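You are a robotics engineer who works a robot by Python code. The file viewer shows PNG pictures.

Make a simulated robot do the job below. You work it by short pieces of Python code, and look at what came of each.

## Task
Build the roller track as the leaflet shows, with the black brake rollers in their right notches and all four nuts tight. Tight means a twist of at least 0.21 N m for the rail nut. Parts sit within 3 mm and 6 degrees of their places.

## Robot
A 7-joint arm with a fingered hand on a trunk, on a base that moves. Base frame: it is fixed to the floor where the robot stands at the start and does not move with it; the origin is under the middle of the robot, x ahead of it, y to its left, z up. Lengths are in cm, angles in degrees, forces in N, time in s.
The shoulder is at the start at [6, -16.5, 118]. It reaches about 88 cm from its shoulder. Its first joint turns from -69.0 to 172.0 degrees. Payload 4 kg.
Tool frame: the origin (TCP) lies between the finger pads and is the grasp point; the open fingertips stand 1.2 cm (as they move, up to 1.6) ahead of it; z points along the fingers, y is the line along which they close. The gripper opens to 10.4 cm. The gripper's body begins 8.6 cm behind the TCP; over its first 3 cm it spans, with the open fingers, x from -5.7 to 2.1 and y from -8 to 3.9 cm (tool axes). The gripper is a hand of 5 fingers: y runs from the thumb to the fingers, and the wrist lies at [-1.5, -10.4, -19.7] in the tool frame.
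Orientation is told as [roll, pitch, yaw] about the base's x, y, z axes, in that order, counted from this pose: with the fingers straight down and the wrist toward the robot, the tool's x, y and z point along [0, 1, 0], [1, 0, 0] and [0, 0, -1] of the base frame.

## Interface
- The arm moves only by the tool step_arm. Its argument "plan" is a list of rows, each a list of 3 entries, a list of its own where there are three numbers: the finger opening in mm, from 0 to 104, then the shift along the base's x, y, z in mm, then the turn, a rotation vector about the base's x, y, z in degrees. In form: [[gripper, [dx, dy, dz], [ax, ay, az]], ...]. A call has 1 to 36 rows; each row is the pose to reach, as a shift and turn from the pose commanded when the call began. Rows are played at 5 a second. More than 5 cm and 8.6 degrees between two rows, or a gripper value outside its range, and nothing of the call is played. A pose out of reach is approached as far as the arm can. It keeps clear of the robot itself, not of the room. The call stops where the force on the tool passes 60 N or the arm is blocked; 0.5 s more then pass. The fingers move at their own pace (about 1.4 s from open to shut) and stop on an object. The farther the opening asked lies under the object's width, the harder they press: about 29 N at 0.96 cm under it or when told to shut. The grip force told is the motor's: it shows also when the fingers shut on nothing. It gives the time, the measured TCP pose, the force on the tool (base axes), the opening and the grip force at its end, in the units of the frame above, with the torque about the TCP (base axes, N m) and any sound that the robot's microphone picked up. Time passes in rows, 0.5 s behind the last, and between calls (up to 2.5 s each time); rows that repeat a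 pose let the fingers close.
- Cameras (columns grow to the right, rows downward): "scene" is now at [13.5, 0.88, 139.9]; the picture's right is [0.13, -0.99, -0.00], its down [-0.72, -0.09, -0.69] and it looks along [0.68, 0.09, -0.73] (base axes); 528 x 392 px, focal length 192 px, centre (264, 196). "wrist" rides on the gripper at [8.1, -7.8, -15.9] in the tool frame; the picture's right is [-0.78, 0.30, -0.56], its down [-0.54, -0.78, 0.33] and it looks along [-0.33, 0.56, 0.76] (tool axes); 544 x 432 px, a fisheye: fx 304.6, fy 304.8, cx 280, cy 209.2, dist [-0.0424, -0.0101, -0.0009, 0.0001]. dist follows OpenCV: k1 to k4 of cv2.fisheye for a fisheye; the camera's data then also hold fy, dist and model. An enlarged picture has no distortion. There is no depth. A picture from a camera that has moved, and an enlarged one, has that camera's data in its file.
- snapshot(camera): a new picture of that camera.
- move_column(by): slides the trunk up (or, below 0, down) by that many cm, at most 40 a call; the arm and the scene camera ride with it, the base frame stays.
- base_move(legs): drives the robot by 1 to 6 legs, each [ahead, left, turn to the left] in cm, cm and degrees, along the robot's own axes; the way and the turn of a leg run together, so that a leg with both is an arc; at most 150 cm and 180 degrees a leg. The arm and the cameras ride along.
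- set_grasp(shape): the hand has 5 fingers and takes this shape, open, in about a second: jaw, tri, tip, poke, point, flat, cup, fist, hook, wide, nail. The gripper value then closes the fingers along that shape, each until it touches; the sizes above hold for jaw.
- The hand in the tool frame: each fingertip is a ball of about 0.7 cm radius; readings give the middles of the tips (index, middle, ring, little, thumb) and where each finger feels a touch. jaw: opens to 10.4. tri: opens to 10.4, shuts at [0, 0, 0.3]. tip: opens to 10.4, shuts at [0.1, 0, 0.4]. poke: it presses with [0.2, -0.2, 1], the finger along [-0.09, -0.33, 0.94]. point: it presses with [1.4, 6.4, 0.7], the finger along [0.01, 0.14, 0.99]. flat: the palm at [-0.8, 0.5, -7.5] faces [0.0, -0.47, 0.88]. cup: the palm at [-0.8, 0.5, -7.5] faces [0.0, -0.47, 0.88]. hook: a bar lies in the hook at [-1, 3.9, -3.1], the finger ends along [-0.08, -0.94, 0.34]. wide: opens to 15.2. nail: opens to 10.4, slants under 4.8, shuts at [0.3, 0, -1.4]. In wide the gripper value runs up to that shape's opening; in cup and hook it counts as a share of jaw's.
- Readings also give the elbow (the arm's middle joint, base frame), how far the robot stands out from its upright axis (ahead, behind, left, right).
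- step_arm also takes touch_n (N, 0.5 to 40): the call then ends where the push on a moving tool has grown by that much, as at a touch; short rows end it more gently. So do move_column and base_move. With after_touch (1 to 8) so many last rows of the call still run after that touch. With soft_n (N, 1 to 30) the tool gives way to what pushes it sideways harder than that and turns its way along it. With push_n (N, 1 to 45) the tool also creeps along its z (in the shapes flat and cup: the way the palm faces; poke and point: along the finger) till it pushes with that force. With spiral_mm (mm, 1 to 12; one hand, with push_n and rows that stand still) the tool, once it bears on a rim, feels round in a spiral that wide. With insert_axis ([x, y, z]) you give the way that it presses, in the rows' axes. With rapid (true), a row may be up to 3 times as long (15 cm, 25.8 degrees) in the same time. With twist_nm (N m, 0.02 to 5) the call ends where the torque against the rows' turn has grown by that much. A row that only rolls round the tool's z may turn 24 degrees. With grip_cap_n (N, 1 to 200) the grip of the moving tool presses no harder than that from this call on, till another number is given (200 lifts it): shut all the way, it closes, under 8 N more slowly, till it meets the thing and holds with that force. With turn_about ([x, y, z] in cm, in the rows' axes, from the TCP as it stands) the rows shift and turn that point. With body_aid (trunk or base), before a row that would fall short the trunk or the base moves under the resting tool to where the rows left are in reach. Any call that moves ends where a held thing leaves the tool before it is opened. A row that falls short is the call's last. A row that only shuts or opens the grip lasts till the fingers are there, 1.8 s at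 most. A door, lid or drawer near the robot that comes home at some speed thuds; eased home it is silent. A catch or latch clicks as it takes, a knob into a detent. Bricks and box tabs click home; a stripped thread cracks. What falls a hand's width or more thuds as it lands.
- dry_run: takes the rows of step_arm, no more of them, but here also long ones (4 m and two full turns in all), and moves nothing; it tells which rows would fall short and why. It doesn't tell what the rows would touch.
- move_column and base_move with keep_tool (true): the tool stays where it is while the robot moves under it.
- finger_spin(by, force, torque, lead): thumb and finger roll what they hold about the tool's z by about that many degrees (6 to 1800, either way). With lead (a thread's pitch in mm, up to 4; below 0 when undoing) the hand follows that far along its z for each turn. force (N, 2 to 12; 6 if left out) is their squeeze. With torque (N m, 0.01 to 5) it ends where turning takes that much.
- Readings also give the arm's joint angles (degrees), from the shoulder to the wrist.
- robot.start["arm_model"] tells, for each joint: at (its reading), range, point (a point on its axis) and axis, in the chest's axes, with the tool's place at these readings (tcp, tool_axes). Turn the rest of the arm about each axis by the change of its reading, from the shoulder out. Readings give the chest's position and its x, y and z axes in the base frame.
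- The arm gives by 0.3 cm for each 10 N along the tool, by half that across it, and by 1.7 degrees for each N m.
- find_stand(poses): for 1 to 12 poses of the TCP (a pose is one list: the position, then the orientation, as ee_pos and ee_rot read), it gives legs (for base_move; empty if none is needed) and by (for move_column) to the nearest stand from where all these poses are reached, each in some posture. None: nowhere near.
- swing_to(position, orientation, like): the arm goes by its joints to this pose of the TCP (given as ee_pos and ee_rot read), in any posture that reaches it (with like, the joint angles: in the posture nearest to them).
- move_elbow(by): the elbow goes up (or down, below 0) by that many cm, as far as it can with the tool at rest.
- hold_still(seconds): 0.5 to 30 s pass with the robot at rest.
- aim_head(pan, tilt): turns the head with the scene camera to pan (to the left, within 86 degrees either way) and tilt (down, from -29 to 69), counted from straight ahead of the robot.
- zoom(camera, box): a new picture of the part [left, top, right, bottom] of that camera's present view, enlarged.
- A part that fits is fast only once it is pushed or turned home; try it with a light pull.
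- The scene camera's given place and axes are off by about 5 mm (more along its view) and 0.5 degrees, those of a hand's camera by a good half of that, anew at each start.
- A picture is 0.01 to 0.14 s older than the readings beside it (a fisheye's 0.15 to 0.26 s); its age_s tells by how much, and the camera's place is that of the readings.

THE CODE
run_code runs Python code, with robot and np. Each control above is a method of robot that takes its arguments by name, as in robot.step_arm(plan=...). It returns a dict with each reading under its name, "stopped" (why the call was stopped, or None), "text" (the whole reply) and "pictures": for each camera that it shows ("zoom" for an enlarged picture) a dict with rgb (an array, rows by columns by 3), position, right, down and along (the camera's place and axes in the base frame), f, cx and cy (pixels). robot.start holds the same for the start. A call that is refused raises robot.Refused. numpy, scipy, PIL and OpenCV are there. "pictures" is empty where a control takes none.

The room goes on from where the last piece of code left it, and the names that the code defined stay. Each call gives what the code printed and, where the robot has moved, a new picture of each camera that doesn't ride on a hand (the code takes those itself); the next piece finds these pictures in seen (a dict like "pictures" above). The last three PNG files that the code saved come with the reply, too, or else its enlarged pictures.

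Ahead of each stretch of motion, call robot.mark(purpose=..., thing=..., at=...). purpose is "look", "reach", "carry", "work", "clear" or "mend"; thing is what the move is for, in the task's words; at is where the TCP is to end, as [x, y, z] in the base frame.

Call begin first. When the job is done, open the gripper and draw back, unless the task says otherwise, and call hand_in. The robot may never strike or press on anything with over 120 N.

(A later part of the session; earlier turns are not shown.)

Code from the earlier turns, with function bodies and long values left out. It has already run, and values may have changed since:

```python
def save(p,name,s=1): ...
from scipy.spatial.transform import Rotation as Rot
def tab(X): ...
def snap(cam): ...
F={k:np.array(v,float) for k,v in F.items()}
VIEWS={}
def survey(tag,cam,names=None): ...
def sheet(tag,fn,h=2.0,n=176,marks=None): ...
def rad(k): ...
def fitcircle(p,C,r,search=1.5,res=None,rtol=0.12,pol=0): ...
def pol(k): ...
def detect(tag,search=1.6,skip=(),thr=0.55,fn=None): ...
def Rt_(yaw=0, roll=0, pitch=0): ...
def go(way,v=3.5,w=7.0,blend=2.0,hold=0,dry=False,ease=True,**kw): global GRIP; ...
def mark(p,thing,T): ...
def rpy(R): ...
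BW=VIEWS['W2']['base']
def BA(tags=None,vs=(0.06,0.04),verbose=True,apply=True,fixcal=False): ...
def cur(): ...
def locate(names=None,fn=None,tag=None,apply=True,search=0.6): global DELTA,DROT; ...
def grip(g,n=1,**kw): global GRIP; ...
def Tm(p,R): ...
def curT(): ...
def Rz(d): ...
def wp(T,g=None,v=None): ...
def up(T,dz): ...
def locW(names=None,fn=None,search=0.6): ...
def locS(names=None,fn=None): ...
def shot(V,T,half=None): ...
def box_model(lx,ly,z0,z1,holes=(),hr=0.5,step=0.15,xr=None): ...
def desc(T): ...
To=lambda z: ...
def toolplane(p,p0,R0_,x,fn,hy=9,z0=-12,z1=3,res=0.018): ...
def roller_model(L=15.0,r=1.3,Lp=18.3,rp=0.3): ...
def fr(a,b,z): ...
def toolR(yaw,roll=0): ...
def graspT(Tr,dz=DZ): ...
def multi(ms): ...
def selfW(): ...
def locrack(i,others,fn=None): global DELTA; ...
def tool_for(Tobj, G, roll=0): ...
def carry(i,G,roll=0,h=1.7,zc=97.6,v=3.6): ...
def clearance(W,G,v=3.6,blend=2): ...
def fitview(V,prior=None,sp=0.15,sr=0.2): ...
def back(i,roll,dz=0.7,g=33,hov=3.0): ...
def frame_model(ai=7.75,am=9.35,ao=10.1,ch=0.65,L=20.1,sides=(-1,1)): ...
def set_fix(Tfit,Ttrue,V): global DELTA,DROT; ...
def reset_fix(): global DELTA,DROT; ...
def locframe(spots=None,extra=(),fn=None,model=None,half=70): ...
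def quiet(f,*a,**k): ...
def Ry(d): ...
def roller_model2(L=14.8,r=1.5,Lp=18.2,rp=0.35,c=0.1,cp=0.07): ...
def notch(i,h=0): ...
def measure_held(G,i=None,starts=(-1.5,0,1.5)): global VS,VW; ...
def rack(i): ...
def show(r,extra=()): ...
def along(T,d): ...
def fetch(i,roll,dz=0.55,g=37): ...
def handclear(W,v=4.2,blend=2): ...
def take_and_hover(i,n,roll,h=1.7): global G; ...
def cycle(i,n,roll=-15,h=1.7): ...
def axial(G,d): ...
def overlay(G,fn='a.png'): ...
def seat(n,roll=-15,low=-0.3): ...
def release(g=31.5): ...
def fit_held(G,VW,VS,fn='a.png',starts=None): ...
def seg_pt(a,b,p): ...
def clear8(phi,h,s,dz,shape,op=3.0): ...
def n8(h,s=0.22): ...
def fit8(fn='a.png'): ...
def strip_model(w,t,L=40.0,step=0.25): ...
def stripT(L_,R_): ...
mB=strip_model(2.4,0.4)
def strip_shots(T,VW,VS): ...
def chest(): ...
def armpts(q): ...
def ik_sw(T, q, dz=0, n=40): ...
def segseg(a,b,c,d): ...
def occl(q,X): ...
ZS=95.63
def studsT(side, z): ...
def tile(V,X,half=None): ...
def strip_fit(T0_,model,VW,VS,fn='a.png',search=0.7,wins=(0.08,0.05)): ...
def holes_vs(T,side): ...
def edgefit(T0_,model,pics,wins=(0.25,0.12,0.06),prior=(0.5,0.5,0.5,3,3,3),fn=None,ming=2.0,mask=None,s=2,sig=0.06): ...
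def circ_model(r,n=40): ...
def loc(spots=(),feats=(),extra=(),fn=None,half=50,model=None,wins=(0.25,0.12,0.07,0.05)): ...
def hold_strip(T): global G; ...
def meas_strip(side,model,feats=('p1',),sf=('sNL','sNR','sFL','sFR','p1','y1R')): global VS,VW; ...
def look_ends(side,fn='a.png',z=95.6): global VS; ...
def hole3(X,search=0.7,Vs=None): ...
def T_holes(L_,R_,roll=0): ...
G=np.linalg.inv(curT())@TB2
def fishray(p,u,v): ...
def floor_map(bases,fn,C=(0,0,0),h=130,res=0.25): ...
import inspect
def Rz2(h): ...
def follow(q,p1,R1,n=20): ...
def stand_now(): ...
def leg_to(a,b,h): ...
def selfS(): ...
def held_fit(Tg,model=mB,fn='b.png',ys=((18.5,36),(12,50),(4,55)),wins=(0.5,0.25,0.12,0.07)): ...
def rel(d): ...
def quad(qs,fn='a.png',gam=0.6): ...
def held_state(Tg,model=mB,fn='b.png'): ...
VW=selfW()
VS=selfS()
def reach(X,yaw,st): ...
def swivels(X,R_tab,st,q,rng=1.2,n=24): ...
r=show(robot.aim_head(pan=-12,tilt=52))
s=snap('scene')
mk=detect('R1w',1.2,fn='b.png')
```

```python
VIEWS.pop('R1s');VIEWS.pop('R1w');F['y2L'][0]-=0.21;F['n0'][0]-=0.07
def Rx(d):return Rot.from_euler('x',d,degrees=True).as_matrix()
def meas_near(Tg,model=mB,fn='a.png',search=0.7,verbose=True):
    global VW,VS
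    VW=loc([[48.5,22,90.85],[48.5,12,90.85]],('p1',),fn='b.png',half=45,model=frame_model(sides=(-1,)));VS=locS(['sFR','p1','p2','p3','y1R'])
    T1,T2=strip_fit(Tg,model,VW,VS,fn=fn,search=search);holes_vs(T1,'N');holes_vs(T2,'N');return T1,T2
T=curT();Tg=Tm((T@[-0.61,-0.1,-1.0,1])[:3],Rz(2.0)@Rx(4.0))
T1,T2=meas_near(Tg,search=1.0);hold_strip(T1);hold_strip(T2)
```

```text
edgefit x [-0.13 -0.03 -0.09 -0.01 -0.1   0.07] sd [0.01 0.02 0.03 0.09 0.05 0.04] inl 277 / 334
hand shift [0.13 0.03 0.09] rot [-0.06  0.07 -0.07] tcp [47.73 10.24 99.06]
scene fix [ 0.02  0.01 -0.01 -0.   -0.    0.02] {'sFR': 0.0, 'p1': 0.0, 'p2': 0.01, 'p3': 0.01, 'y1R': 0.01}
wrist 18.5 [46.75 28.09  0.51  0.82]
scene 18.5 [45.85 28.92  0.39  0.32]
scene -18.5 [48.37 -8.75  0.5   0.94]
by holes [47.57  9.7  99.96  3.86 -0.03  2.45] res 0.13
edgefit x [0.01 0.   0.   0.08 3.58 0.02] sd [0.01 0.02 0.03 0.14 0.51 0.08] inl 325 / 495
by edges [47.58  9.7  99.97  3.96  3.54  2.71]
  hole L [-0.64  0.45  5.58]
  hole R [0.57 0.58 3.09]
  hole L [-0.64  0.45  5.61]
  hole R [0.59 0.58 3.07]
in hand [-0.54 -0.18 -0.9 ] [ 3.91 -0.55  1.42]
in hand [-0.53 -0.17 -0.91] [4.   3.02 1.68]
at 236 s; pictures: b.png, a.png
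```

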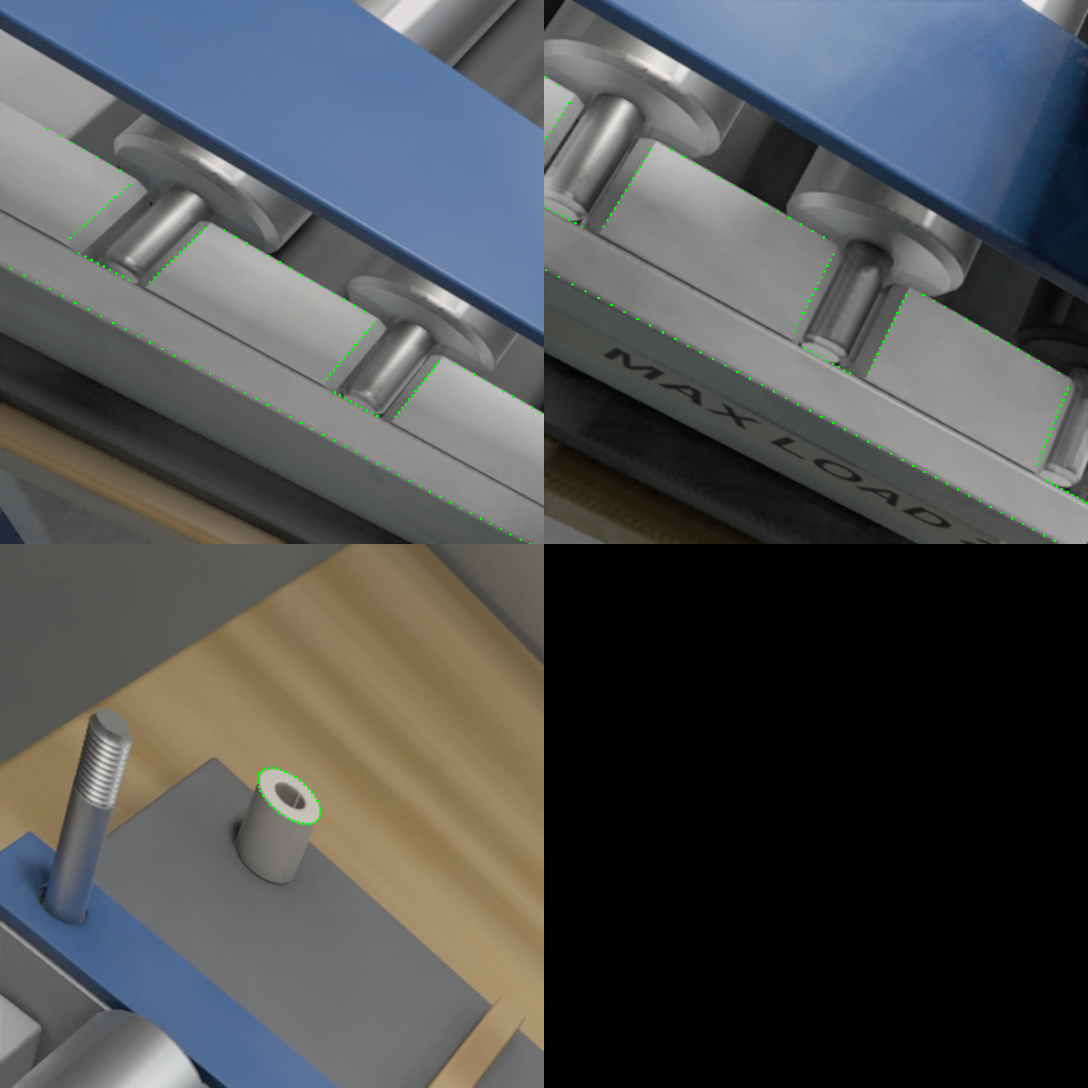

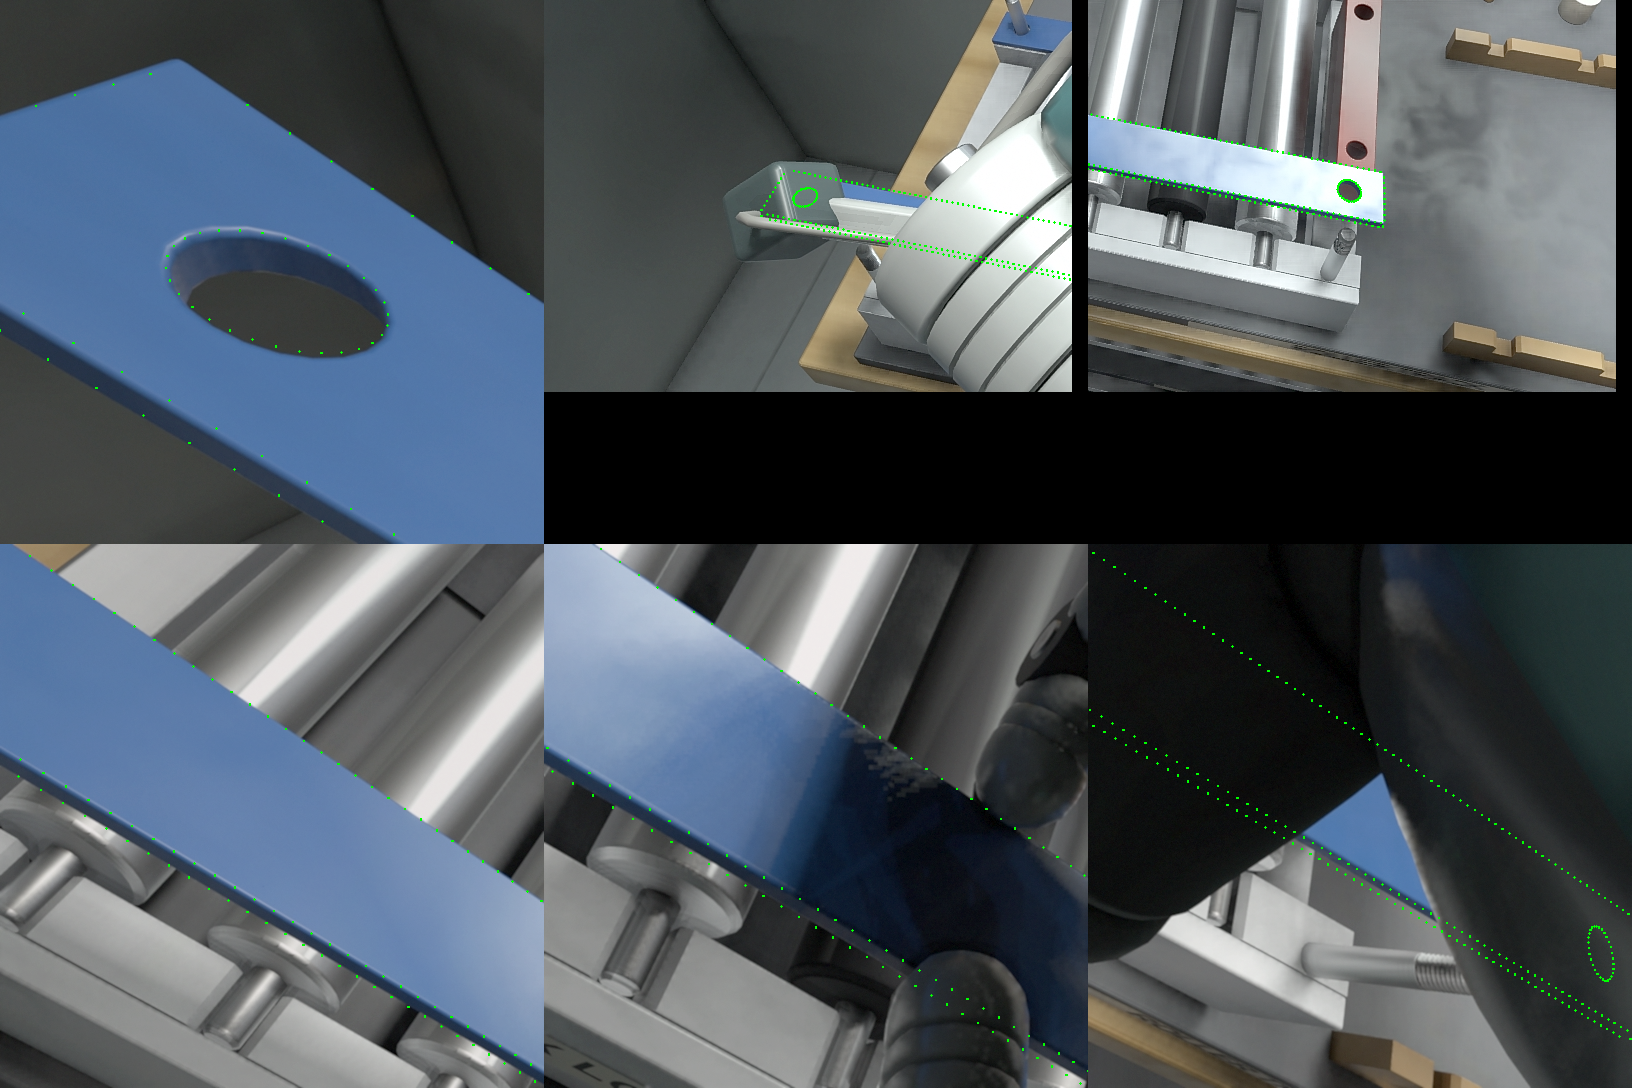

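```python
def strip_goal(side,zR,tilt=0,roll=0,dL=(0,0),dR=(0,0)):
    # zR: height of the top face at the right hole
    L_=F['s'+side+'L'].copy();R_=F['s'+side+'R'].copy();R_[2]=zR;L_[2]=zR+37*np.sin(np.radians(tilt));L_[:2]+=dL;R_[:2]+=dR
    return T_holes(L_,R_,roll)
Tg=strip_goal('N',ZS+0.4+0.4,0.8,1.0);Tt=Tg@np.linalg.inv(G);print(desc(Tg),Tt[:3,3])
mark('carry','second blue strip onto the near studs',Tt[:3,3])
r=go([wp(Tt,15)],v=0.6,w=0.8,blend=3,hold=4)
T1,T2=meas_near(curT()@G);hold_strip(T2)
```

```text
[47.6   9.18 96.69  0.8   1.    0.58] [47.81  9.66 95.76]
| stopped: None | tab [47.56  9.71 95.81] rot [-3.2 -2.  -0.6] F [-0.06  0.13 -2.1 ] M [-0.02 -0.   -0.01] open 1.65 grip 4.8 q [105.3, 12.8, -121.4, 133.5, 62.0, -94.0, 147.6]
    mean force: [-0.1, 0.17, -1.08]
    touch: [[-0.06, 1.08, -0.7], -, -, -, [-0.17, -1.33, -0.65]]
    joints allow a turn about the tool's z of: [30.0, -90.0]
    by camera [47.49  9.71 95.7 ] [-3.15 -1.99 -0.62]
edgefit x [-0.23  0.04 -0.02  0.03 -0.12  0.06] sd [0.01 0.01 0.02 0.09 0.05 0.04] inl 213 / 240
hand shift [ 0.23 -0.04  0.02] rot [-0.09  0.08 -0.05] tcp [47.76  9.67 95.78]
scene fix [ 0.04 -0.   -0.01 -0.    0.    0.01] {'sFR': 0.0, 'p1': 0.0, 'p2': 0.0, 'p3': 0.01, 'y1R': 0.01}
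wrist 18.5 [47.21 27.59  0.5   0.97]
scene 18.5 [47.14 27.59  0.5   0.58]
scene -18.5 [47.88 -9.35  0.5   0.9 ]
by holes [47.54  9.15 96.66  0.62  1.12  1.03] res 1.78
edgefit x [ 0.03  0.   -0.    0.08 -0.38 -0.04] sd [0.01 0.02 0.03 0.13 0.54 0.07] inl 355 / 525
by edges [47.57  9.15 96.66  0.69  0.74  0.99]
  hole L [-0.21 -0.05  1.23]
  hole R [ 0.09 -0.03  0.83]
  hole L [-0.17 -0.04  1.25]
  hole R [ 0.1  -0.03  0.81]
in hand [-0.57 -0.16 -0.86] [3.96 2.51 1.81]
at 239 s; pictures: scene, b.png, a.png
```

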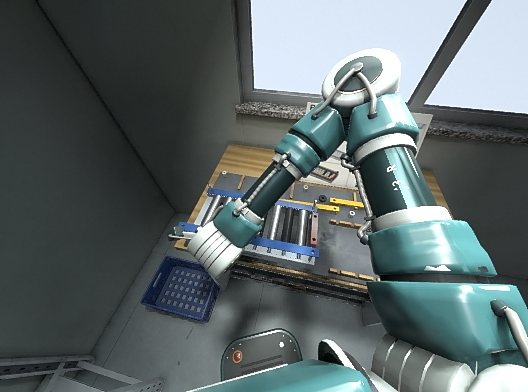

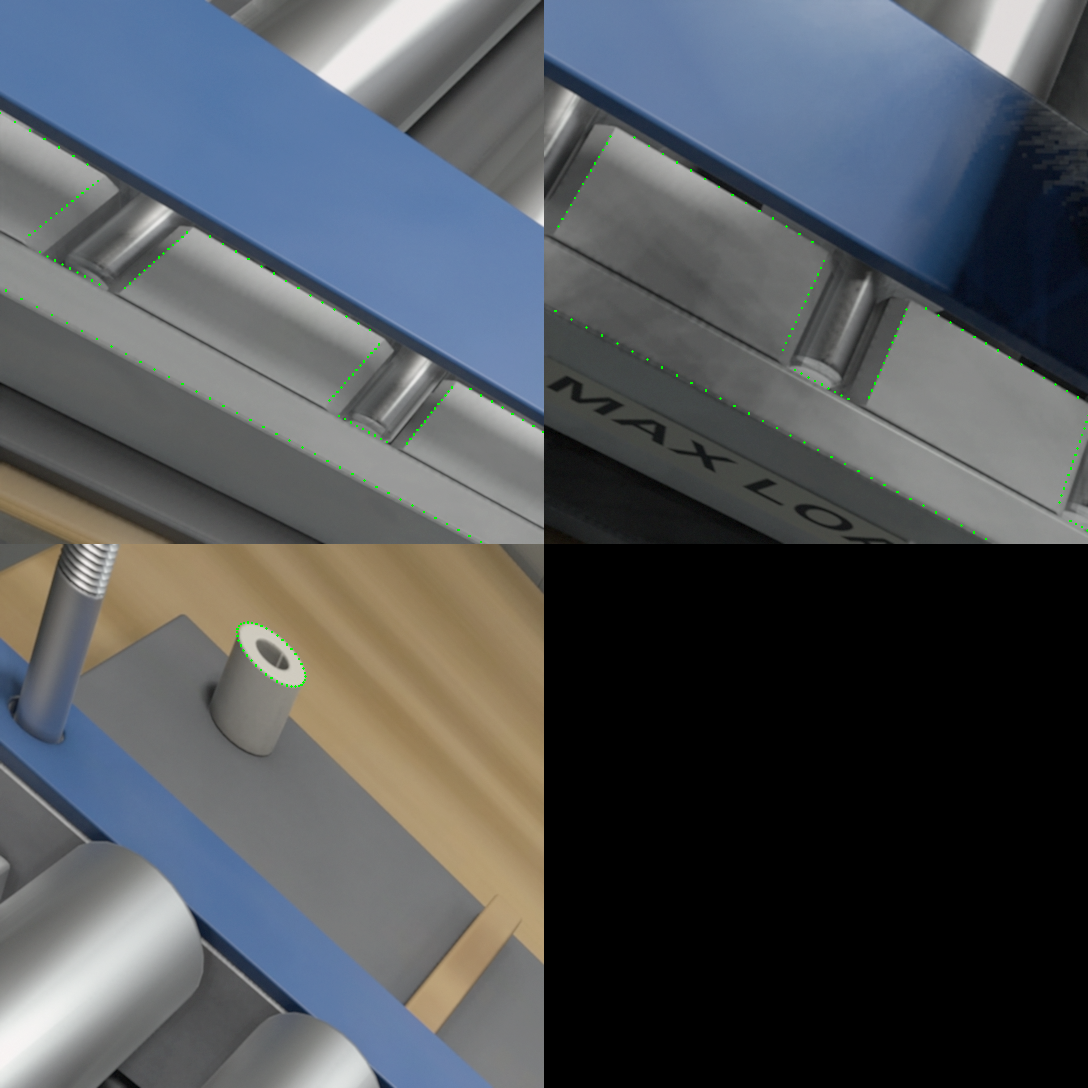

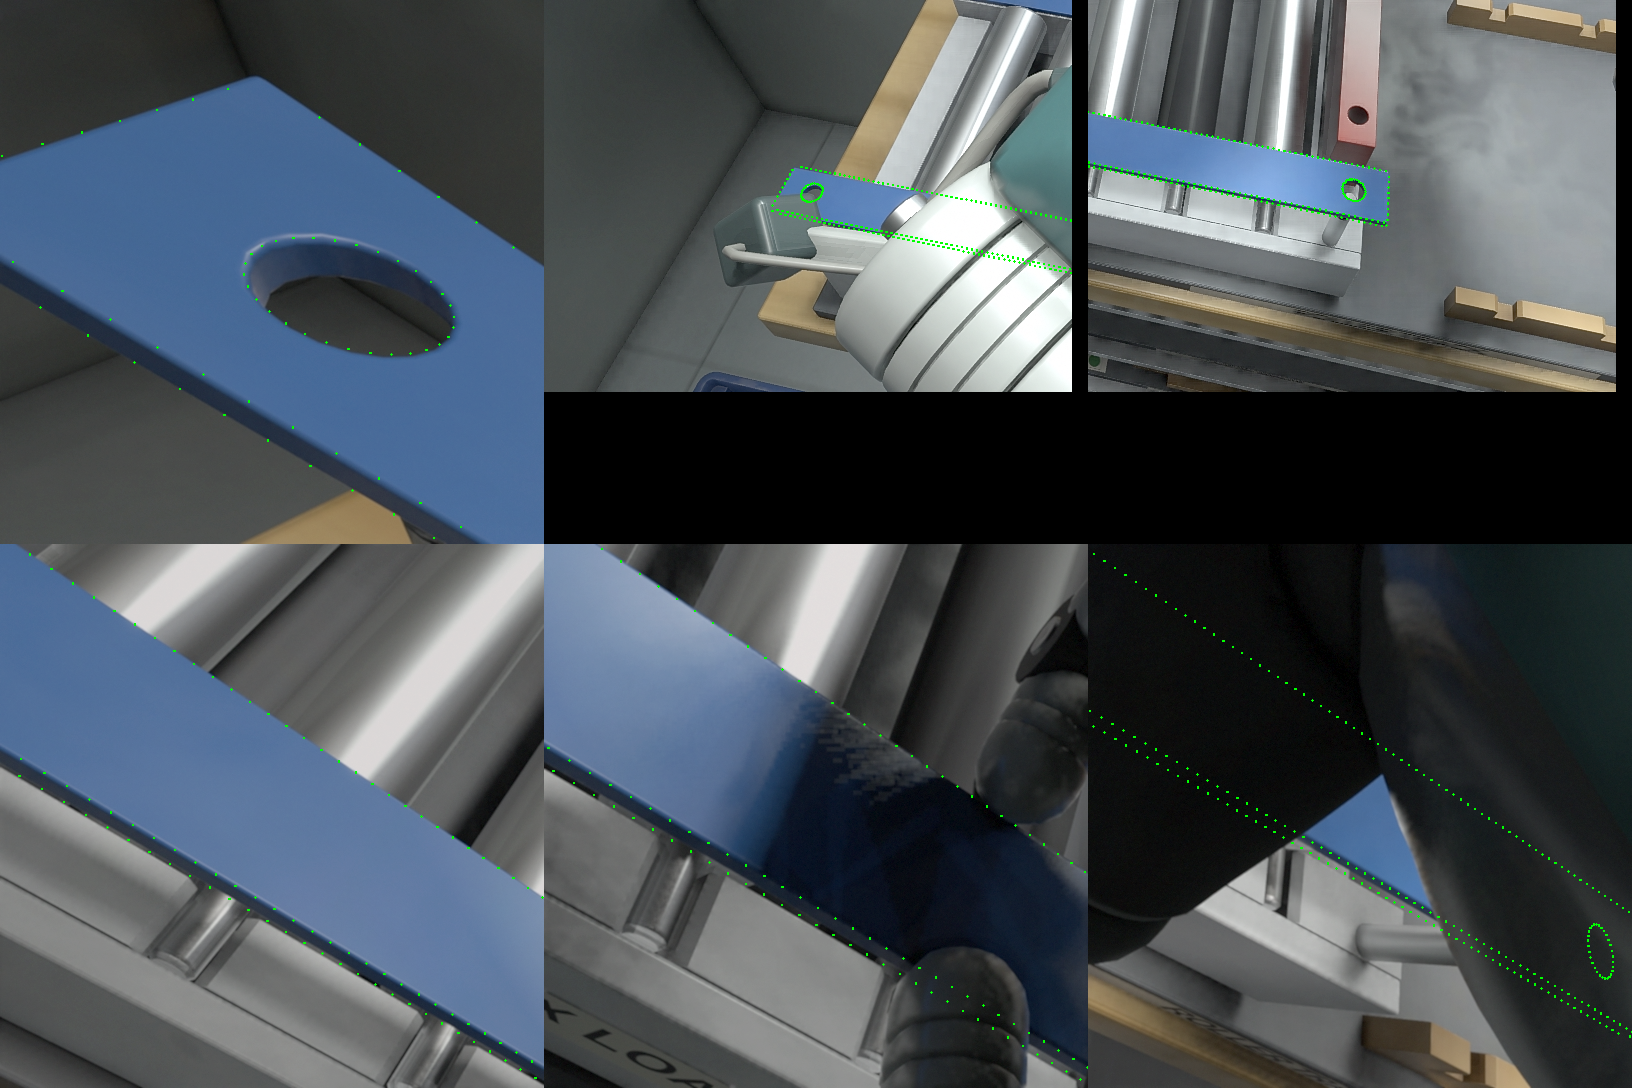

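```python
Gi=np.linalg.inv(G)
Ta=strip_goal('N',ZS+0.62,0.7,0.7)@Gi;Tb=strip_goal('N',ZS+0.08,0.7,0.7)@Gi
mark('work','second blue strip onto the near studs',Tb[:3,3])
r=go([wp(Ta,15,0.1),wp(Tb,15,0.2)],w=0.2,blend=1.5,hold=3)
T1,T2=meas_near(curT()@G);hold_strip(T2)
def ends(side,z=95.9,fn='c.png'):
    qs=[]
    for V,k,h in((VW,'L',14),(VS,'L',16),(VS,'R',16),(VW,'R',30)):
        X=F['s'+side+k].copy();X[2]=z;qs.append(tile(V,X,h))
    quad(qs,fn,0.7)
ends('N',fn='b.png')
```

```text
| stopped: None | tab [47.54  9.83 95.  ] rot [-3.1 -2.4 -1.1] F [-0.74 -0.24 -1.3 ] M [ 0.01 -0.01  0.01] open 1.65 grip 5.3 q [104.1, 12.2, -122.3, 132.9, 60.8, -94.4, 148.8]
    mean force: [-0.06, 0.36, -0.98]
    touch: [[-0.14, 1.14, -0.73], -, -, -, [-0.2, -1.27, -0.7]]
    joints allow a turn about the tool's z of: [30.0, -90.0]
    by camera [47.47  9.74 94.93] [-2.94 -2.32 -1.16]
edgefit x [-0.2   0.02 -0.08 -0.01 -0.12  0.07] sd [0.01 0.01 0.03 0.1  0.05 0.04] inl 177 / 243
hand shift [ 0.2  -0.02  0.08] rot [-0.1   0.05 -0.05] tcp [47.71  9.77 95.04]
scene fix [ 0.03  0.01 -0.01 -0.01  0.    0.  ] {'sFR': 0.01, 'p1': 0.0, 'p2': 0.0, 'p3': 0.01, 'y1R': 0.01}
wrist 18.5 [47.56 27.97  0.52  0.94]
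scene 18.5 [47.38 27.84  0.5   0.89]
scene -18.5 [47.63 -9.25  0.5   0.64]
by holes [47.55  9.14 95.81  2.36  0.23  0.96] res 2.14
edgefit x [ 0.03  0.02  0.01  0.01  0.41 -0.13] sd [0.01 0.02 0.03 0.12 0.5  0.06] inl 378 / 566
by edges [47.57  9.16 95.82  2.36  0.65  0.85]
  hole L [-0.18 -0.07  0.94]
  hole R [ 0.07 -0.03 -0.58]
  hole L [-0.11 -0.05  0.96]
  hole R [ 0.06 -0.   -0.57]
in hand [-0.65 -0.09 -0.75] [5.46 2.77 2.2 ]
at 241 s; pictures: scene, a.png, b.png
```

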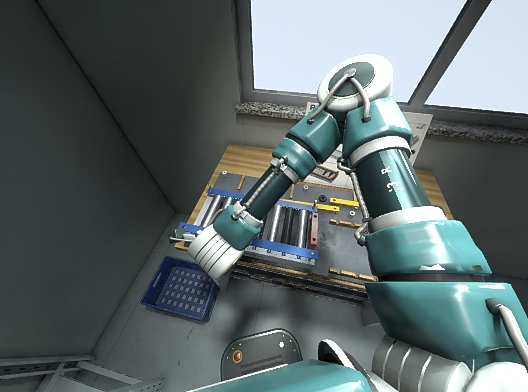

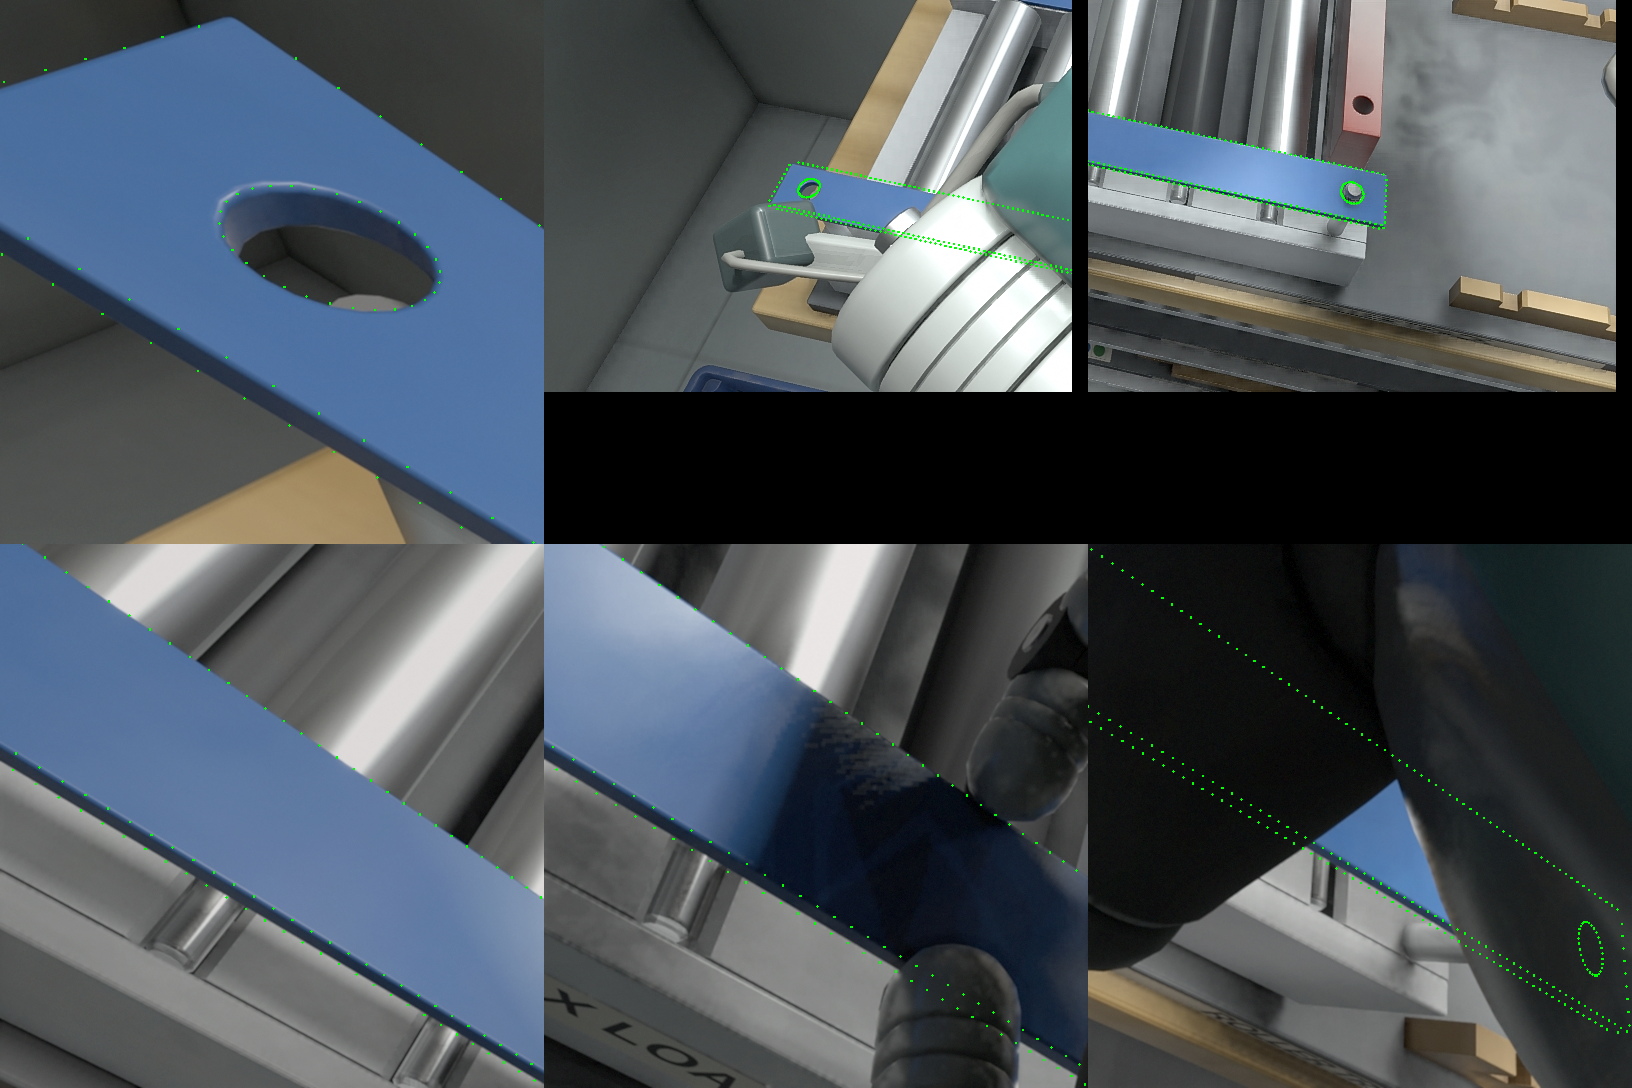

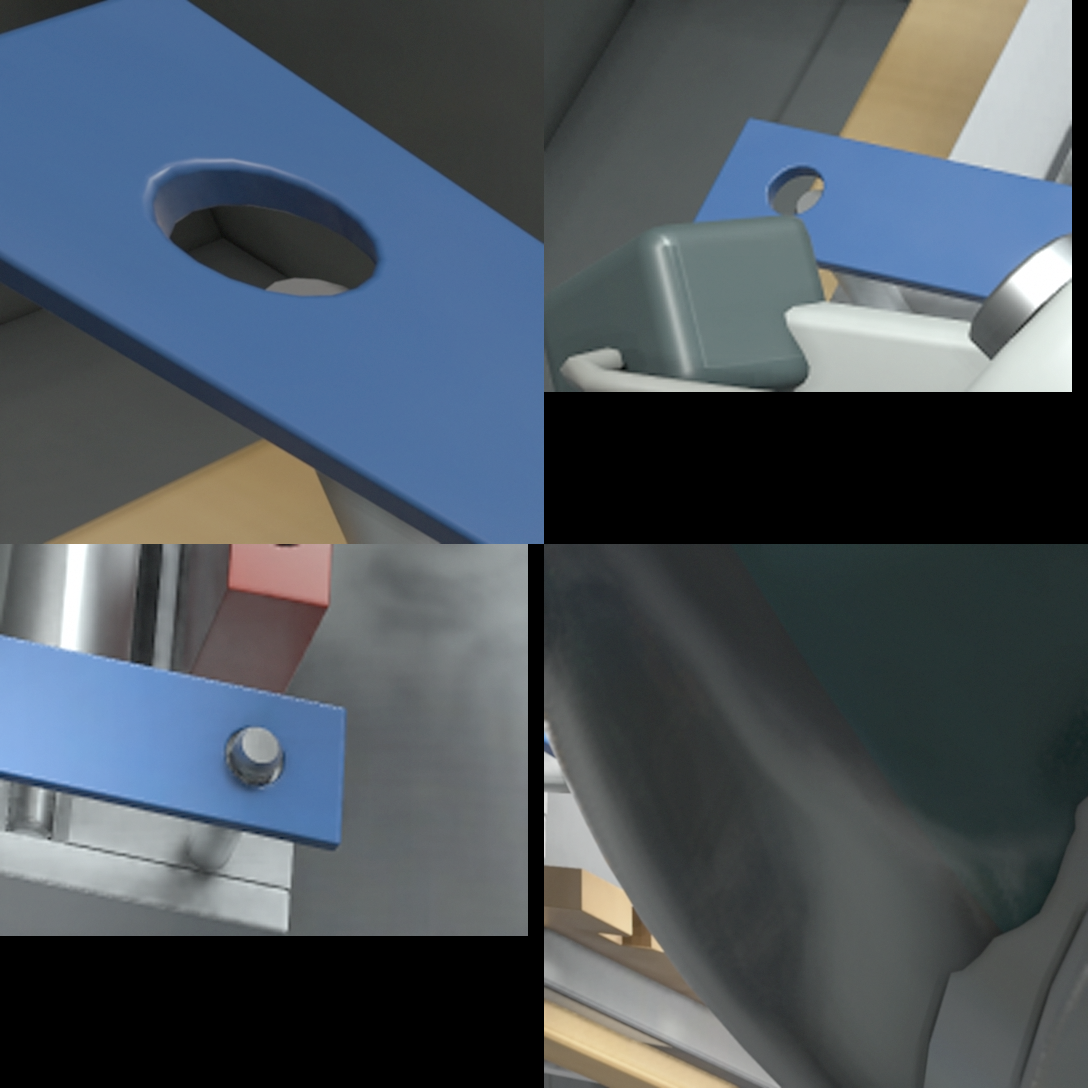

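```python
Gi=np.linalg.inv(G)
Ta=strip_goal('N',ZS-0.6,2.05,0.7,dL=(0.04,0.0),dR=(0.05,0.02))@Gi;Tb=strip_goal('N',ZS-1.0,1.0,0.7,dL=(0.04,0.0),dR=(0.04,0.02))@Gi
print(curT()[:3,3],Ta[:3,3],Tb[:3,3])
mark('work','second blue strip onto the near studs',Tb[:3,3])
r=go([wp(Ta,15,0.1),wp(Tb,15,0.22)],w=0.3,blend=1.5,hold=2)
VW=selfW();VS=locS(['sFR','p1','p2','p3','y1R']);ends('N',z=95.5,fn='b.png');save(BW,'w.png',2)
```

```text
[47.71  9.77 95.04] [47.78  9.8  94.91] [47.78  9.79 94.16]
| stopped: None | tab [47.75  9.82 94.03] rot [-4.6 -2.  -1.6] F [-0.67  0.48  0.  ] M [ 0.02  0.   -0.01] open 1.68 grip 5.3 q [100.0, 13.2, -120.4, 131.2, 59.7, -97.6, 146.3]
    mean force: [-0.52, -0.14, -0.75]
    touch: [[-0.07, 1.11, -0.73], -, -, -, [-0.17, -1.25, -0.74]]
    joints allow a turn about the tool's z of: [30.0, -90.0]
    by camera [47.65  9.89 94.05] [-4.49 -1.99 -1.63]
scene fix [ 0.03  0.   -0.   -0.01  0.    0.01] {'sFR': 0.01, 'p1': 0.0, 'p2': 0.0, 'p3': 0.01, 'y1R': 0.01}
at 243 s; pictures: scene, b.png, w.png
```

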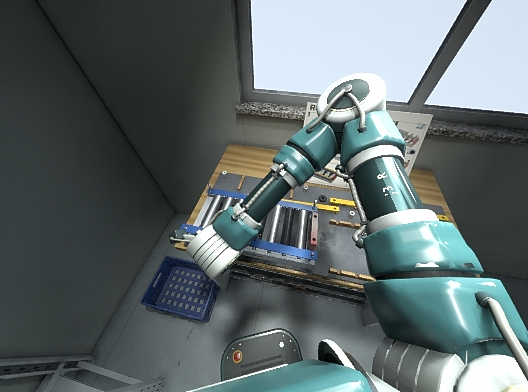

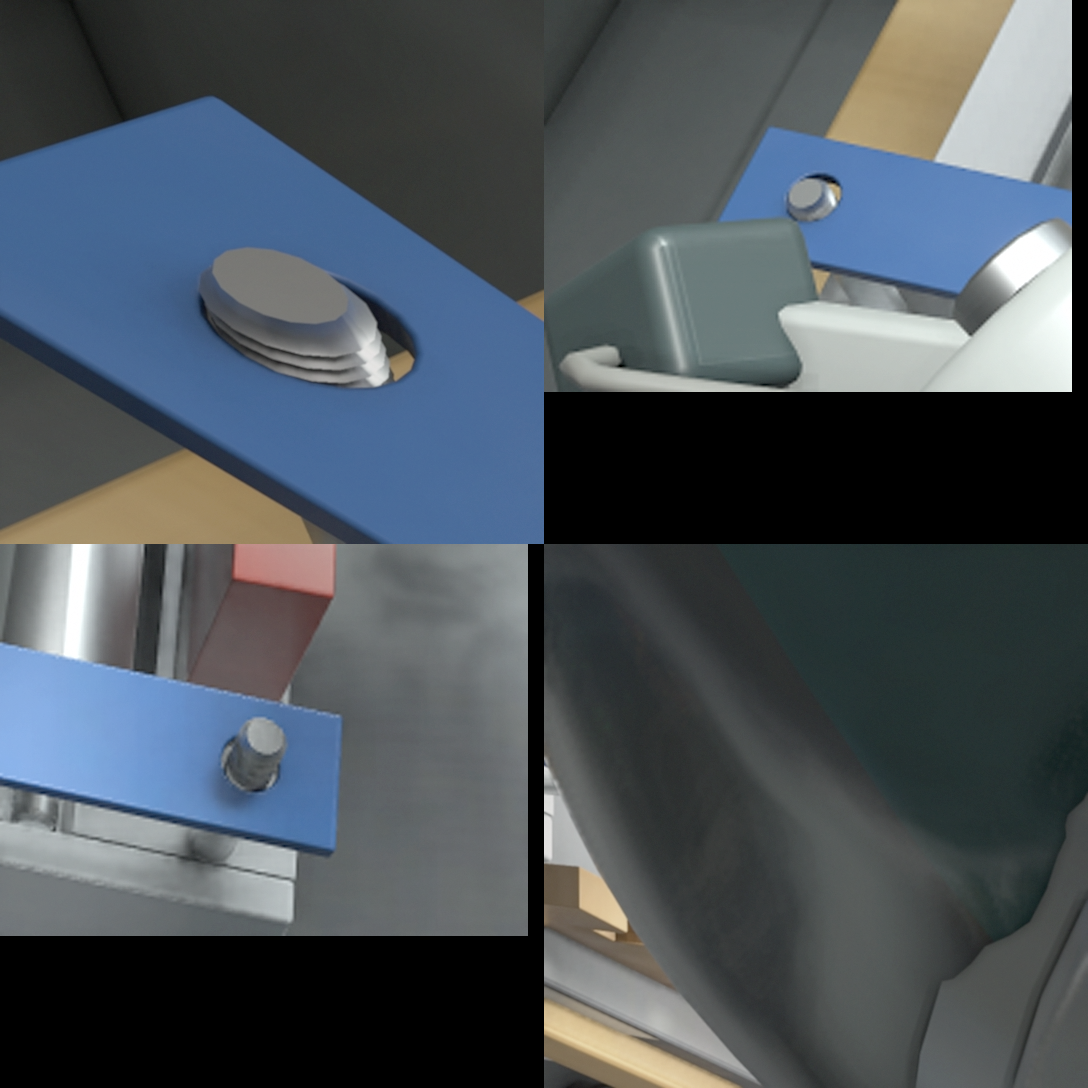

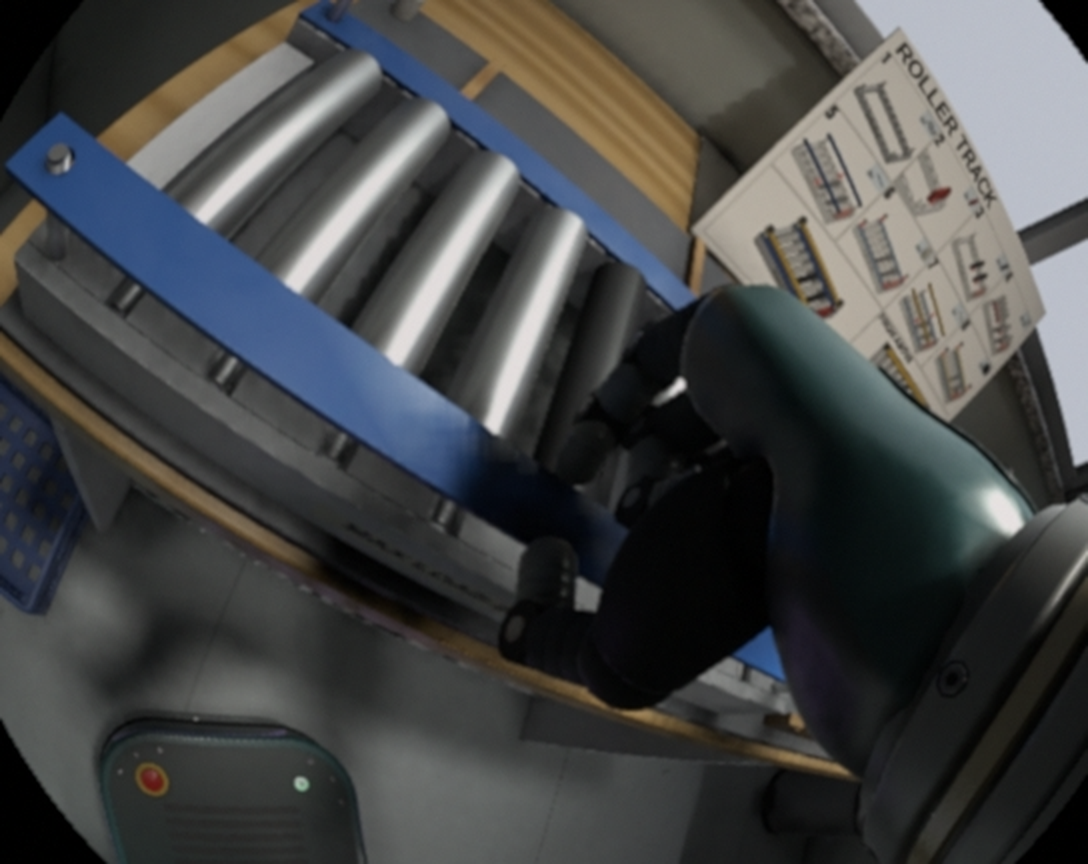

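```python
p0,Rc=cur();pe=p0+[-0.05,0.02,0];pe[2]=91.15
mark('work','second blue strip down the near studs',pe)
r=go([(pe,Rt_(-1.6,-5.5,-1.6),15)],v=0.5,w=0.5,blend=1.5,touch_n=3)
print(r['fingertips'])
if True:
    mark('clear','let go of the second blue strip',pe+[0,0,4])
    r=grip(30)
VW=selfW();VS=locS(['sFR','p1','p2','p3','y1R']);ends('N',z=92.5,fn='b.png');save(BW,'w.png',2)
```

```text
| stopped: None | tab [47.65  9.73 91.2 ] rot [-5.4 -2.1 -1.7] F [-0.95 -0.48 -1.2 ] M [-0.01  0.   -0.02] open 1.68 grip 5.5 q [95.3, 12.2, -122.5, 128.6, 55.7, -98.1, 146.4]
    touch: [[-0.06, 1.02, -0.72], -, -, -, [-0.14, -1.28, -0.76]]
    joints allow a turn about the tool's z of: [40.0, -90.0]
    by camera [47.55  9.79 91.23] [-5.37 -2.17 -1.61]
[[0.29, 1.56, -1.35], [-0.88, -0.16, -5.55], [-2.42, -0.51, -6.43], [-3.6, -0.58, -6.91], [0.21, -1.74, -1.32]]
| stopped: None | tab [47.59  9.8  91.21] rot [-5.4 -2.1 -1.7] F [ 0.22 -0.52  0.  ] M [ 0.01 -0.02  0.02] open 3.04 grip 0.1 q [95.2, 12.1, -122.5, 128.5, 55.7, -98.2, 146.5]
    mean force: [0.07, 0.19, -0.41]
    fingertips: [[0.19, 2.16, -1.39], [-0.96, -0.41, -4.79], [-2.46, -0.61, -5.75], [-3.69, -0.95, -6.32], [0.19, -2.3, -1.48]]
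    joints allow a turn about the tool's z of: [40.0, -90.0]
    by camera [47.53  9.83 91.23] [-5.39 -2.12 -1.55]
scene fix [ 0.02  0.01 -0.01 -0.   -0.    0.  ] {'sFR': 0.0, 'p1': 0.0, 'y1R': 0.0}
at 246 s; pictures: scene, b.png, w.png
```

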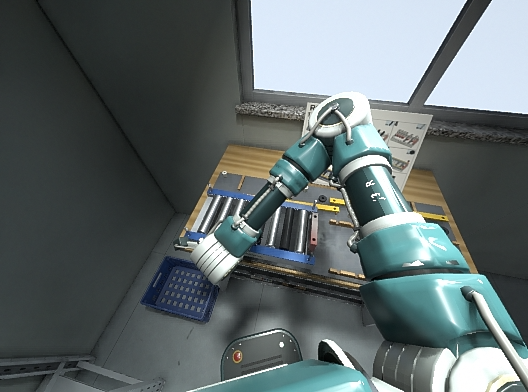

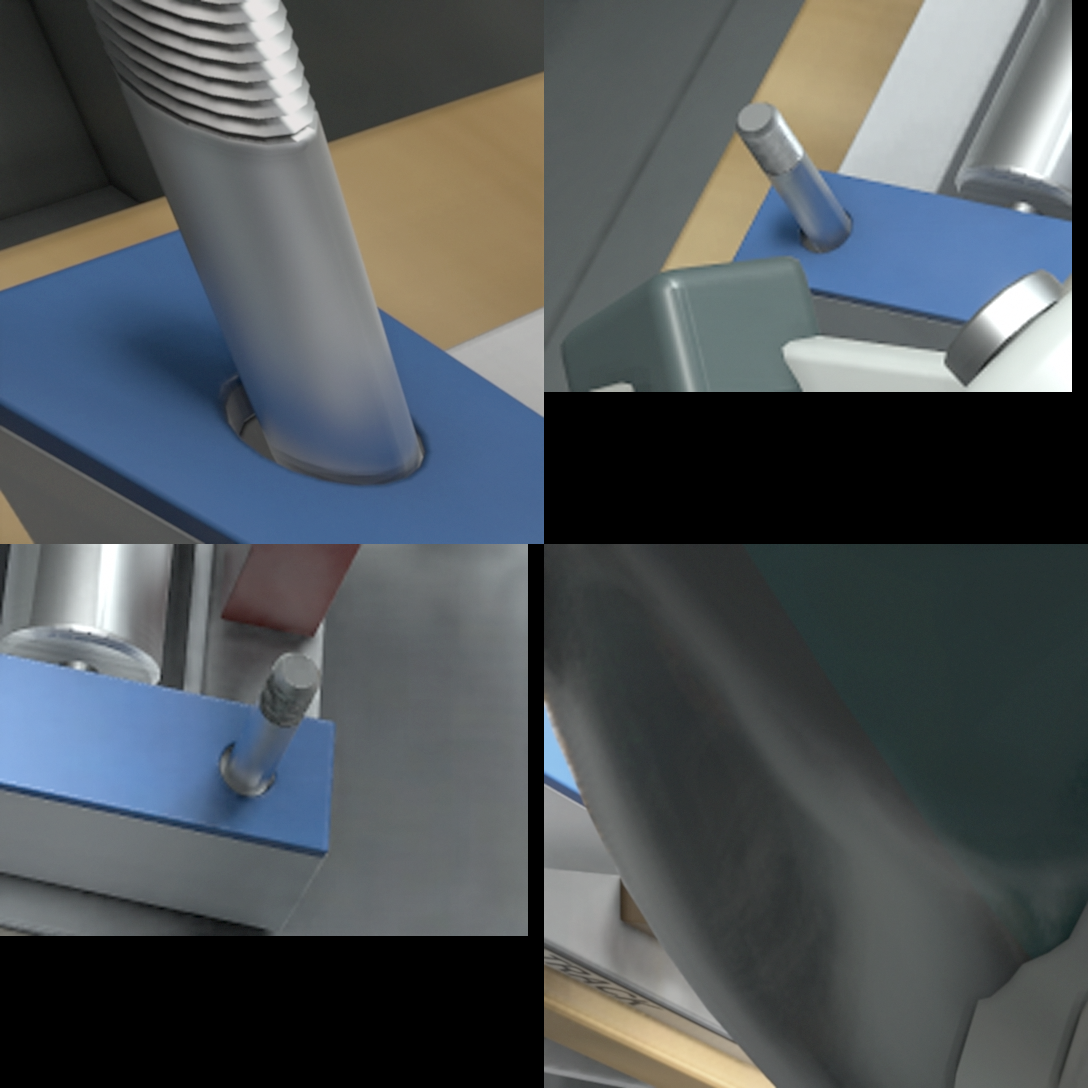

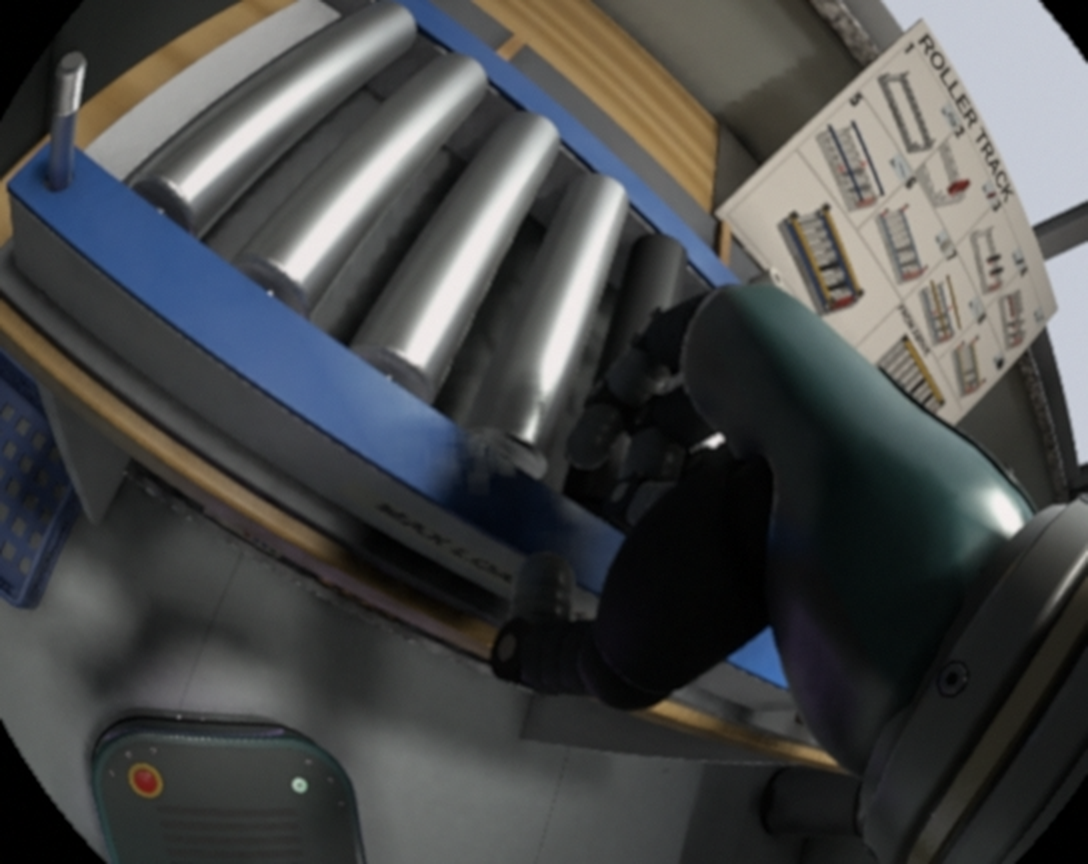

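```python
p0,Rc=cur();gp=F['p1']+[-0.1,0,-0.55]
mark('reach','white spacer (far left)',gp)
r=go([(p0+[0.3,0,3],None,30),([60,17,99],Rt_(15),30)],v=3.5,blend=2)
r=show(robot.set_grasp(shape='tri'));GRIP=104
way=[(gp+[-2.5,-2,7],Rt_(30),36),(gp+[0,0,3.0],Rt_(30),32,2.0)]
r=go(way,v=3.2,blend=2,hold=2,grip_cap_n=200);print(r['fingertips'],tab(r['elbow']))
def in_tool(V,X,r_,search=0.6,pol_=0,half=None):
    q=tile(V,X,half);c=fitcircle(q,X,r_,search,pol=pol_);P=np.r_[c[:2],X[2]];return P,c,q
VW=selfW();P,c,q=in_tool(VW,F['p1'],0.92,pol_=-1);print(c,P-F['p1'],cur()[0]);save(q,'a.png',1);save(BW,'w.png',2)
```

```text
| stopped: None | tab [60.12 17.12 99.15] rot [-0.2  0.2 15.2] F [ 0.32 -0.02 -0.4 ] M [ 0.01  0.05 -0.01] open 3.04 grip 0.0 q [105.6, 24.7, -116.3, 114.1, 57.1, -74.1, 107.5]
    joints allow a turn about the tool's z of: [90.0, -60.0]
    by camera [59.93 17.01 99.12] [-0.2   0.21 15.24]
| stopped: None | tab [60.07 17.11 99.11] rot [-0.2  0.3 15.1] F [-0.61 -0.73 -0.4 ] M [0.05 0.   0.  ] open 9.51 grip 0.0 q [105.6, 24.7, -116.3, 114.2, 57.0, -74.2, 107.7]
    by camera [59.89 17.   99.08] [-0.13  0.18 15.17]
| stopped: None | tab [78.14 27.89 90.74] rot [ 0.2 -0.2 30. ] F [-0.46  0.18 -0.1 ] M [-0.   -0.01  0.02] open 3.42 grip 0.1 q [89.2, 9.2, -116.4, 56.6, 70.0, -42.4, 60.0]
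    mean force: [-0.19, -0.02, 0.05]
    joints allow a turn about the tool's z of: [50.0, -60.0]
    by camera [78.03 27.93 90.79] [ 0.09 -0.28 30.05]
[[0.85, 2.28, 0.36], [-0.91, 2.27, 0.4], [-2.52, -0.67, -5.54], [-3.73, -0.91, -6.2], [0.0, -2.5, 0.39]] [ 57.28  -6.13 122.51]
[77.99 28.03  0.91  0.67] [-0.11  0.06  0.  ] [78.09 27.91 90.77]
at 252 s; pictures: scene, a.png, w.png
```

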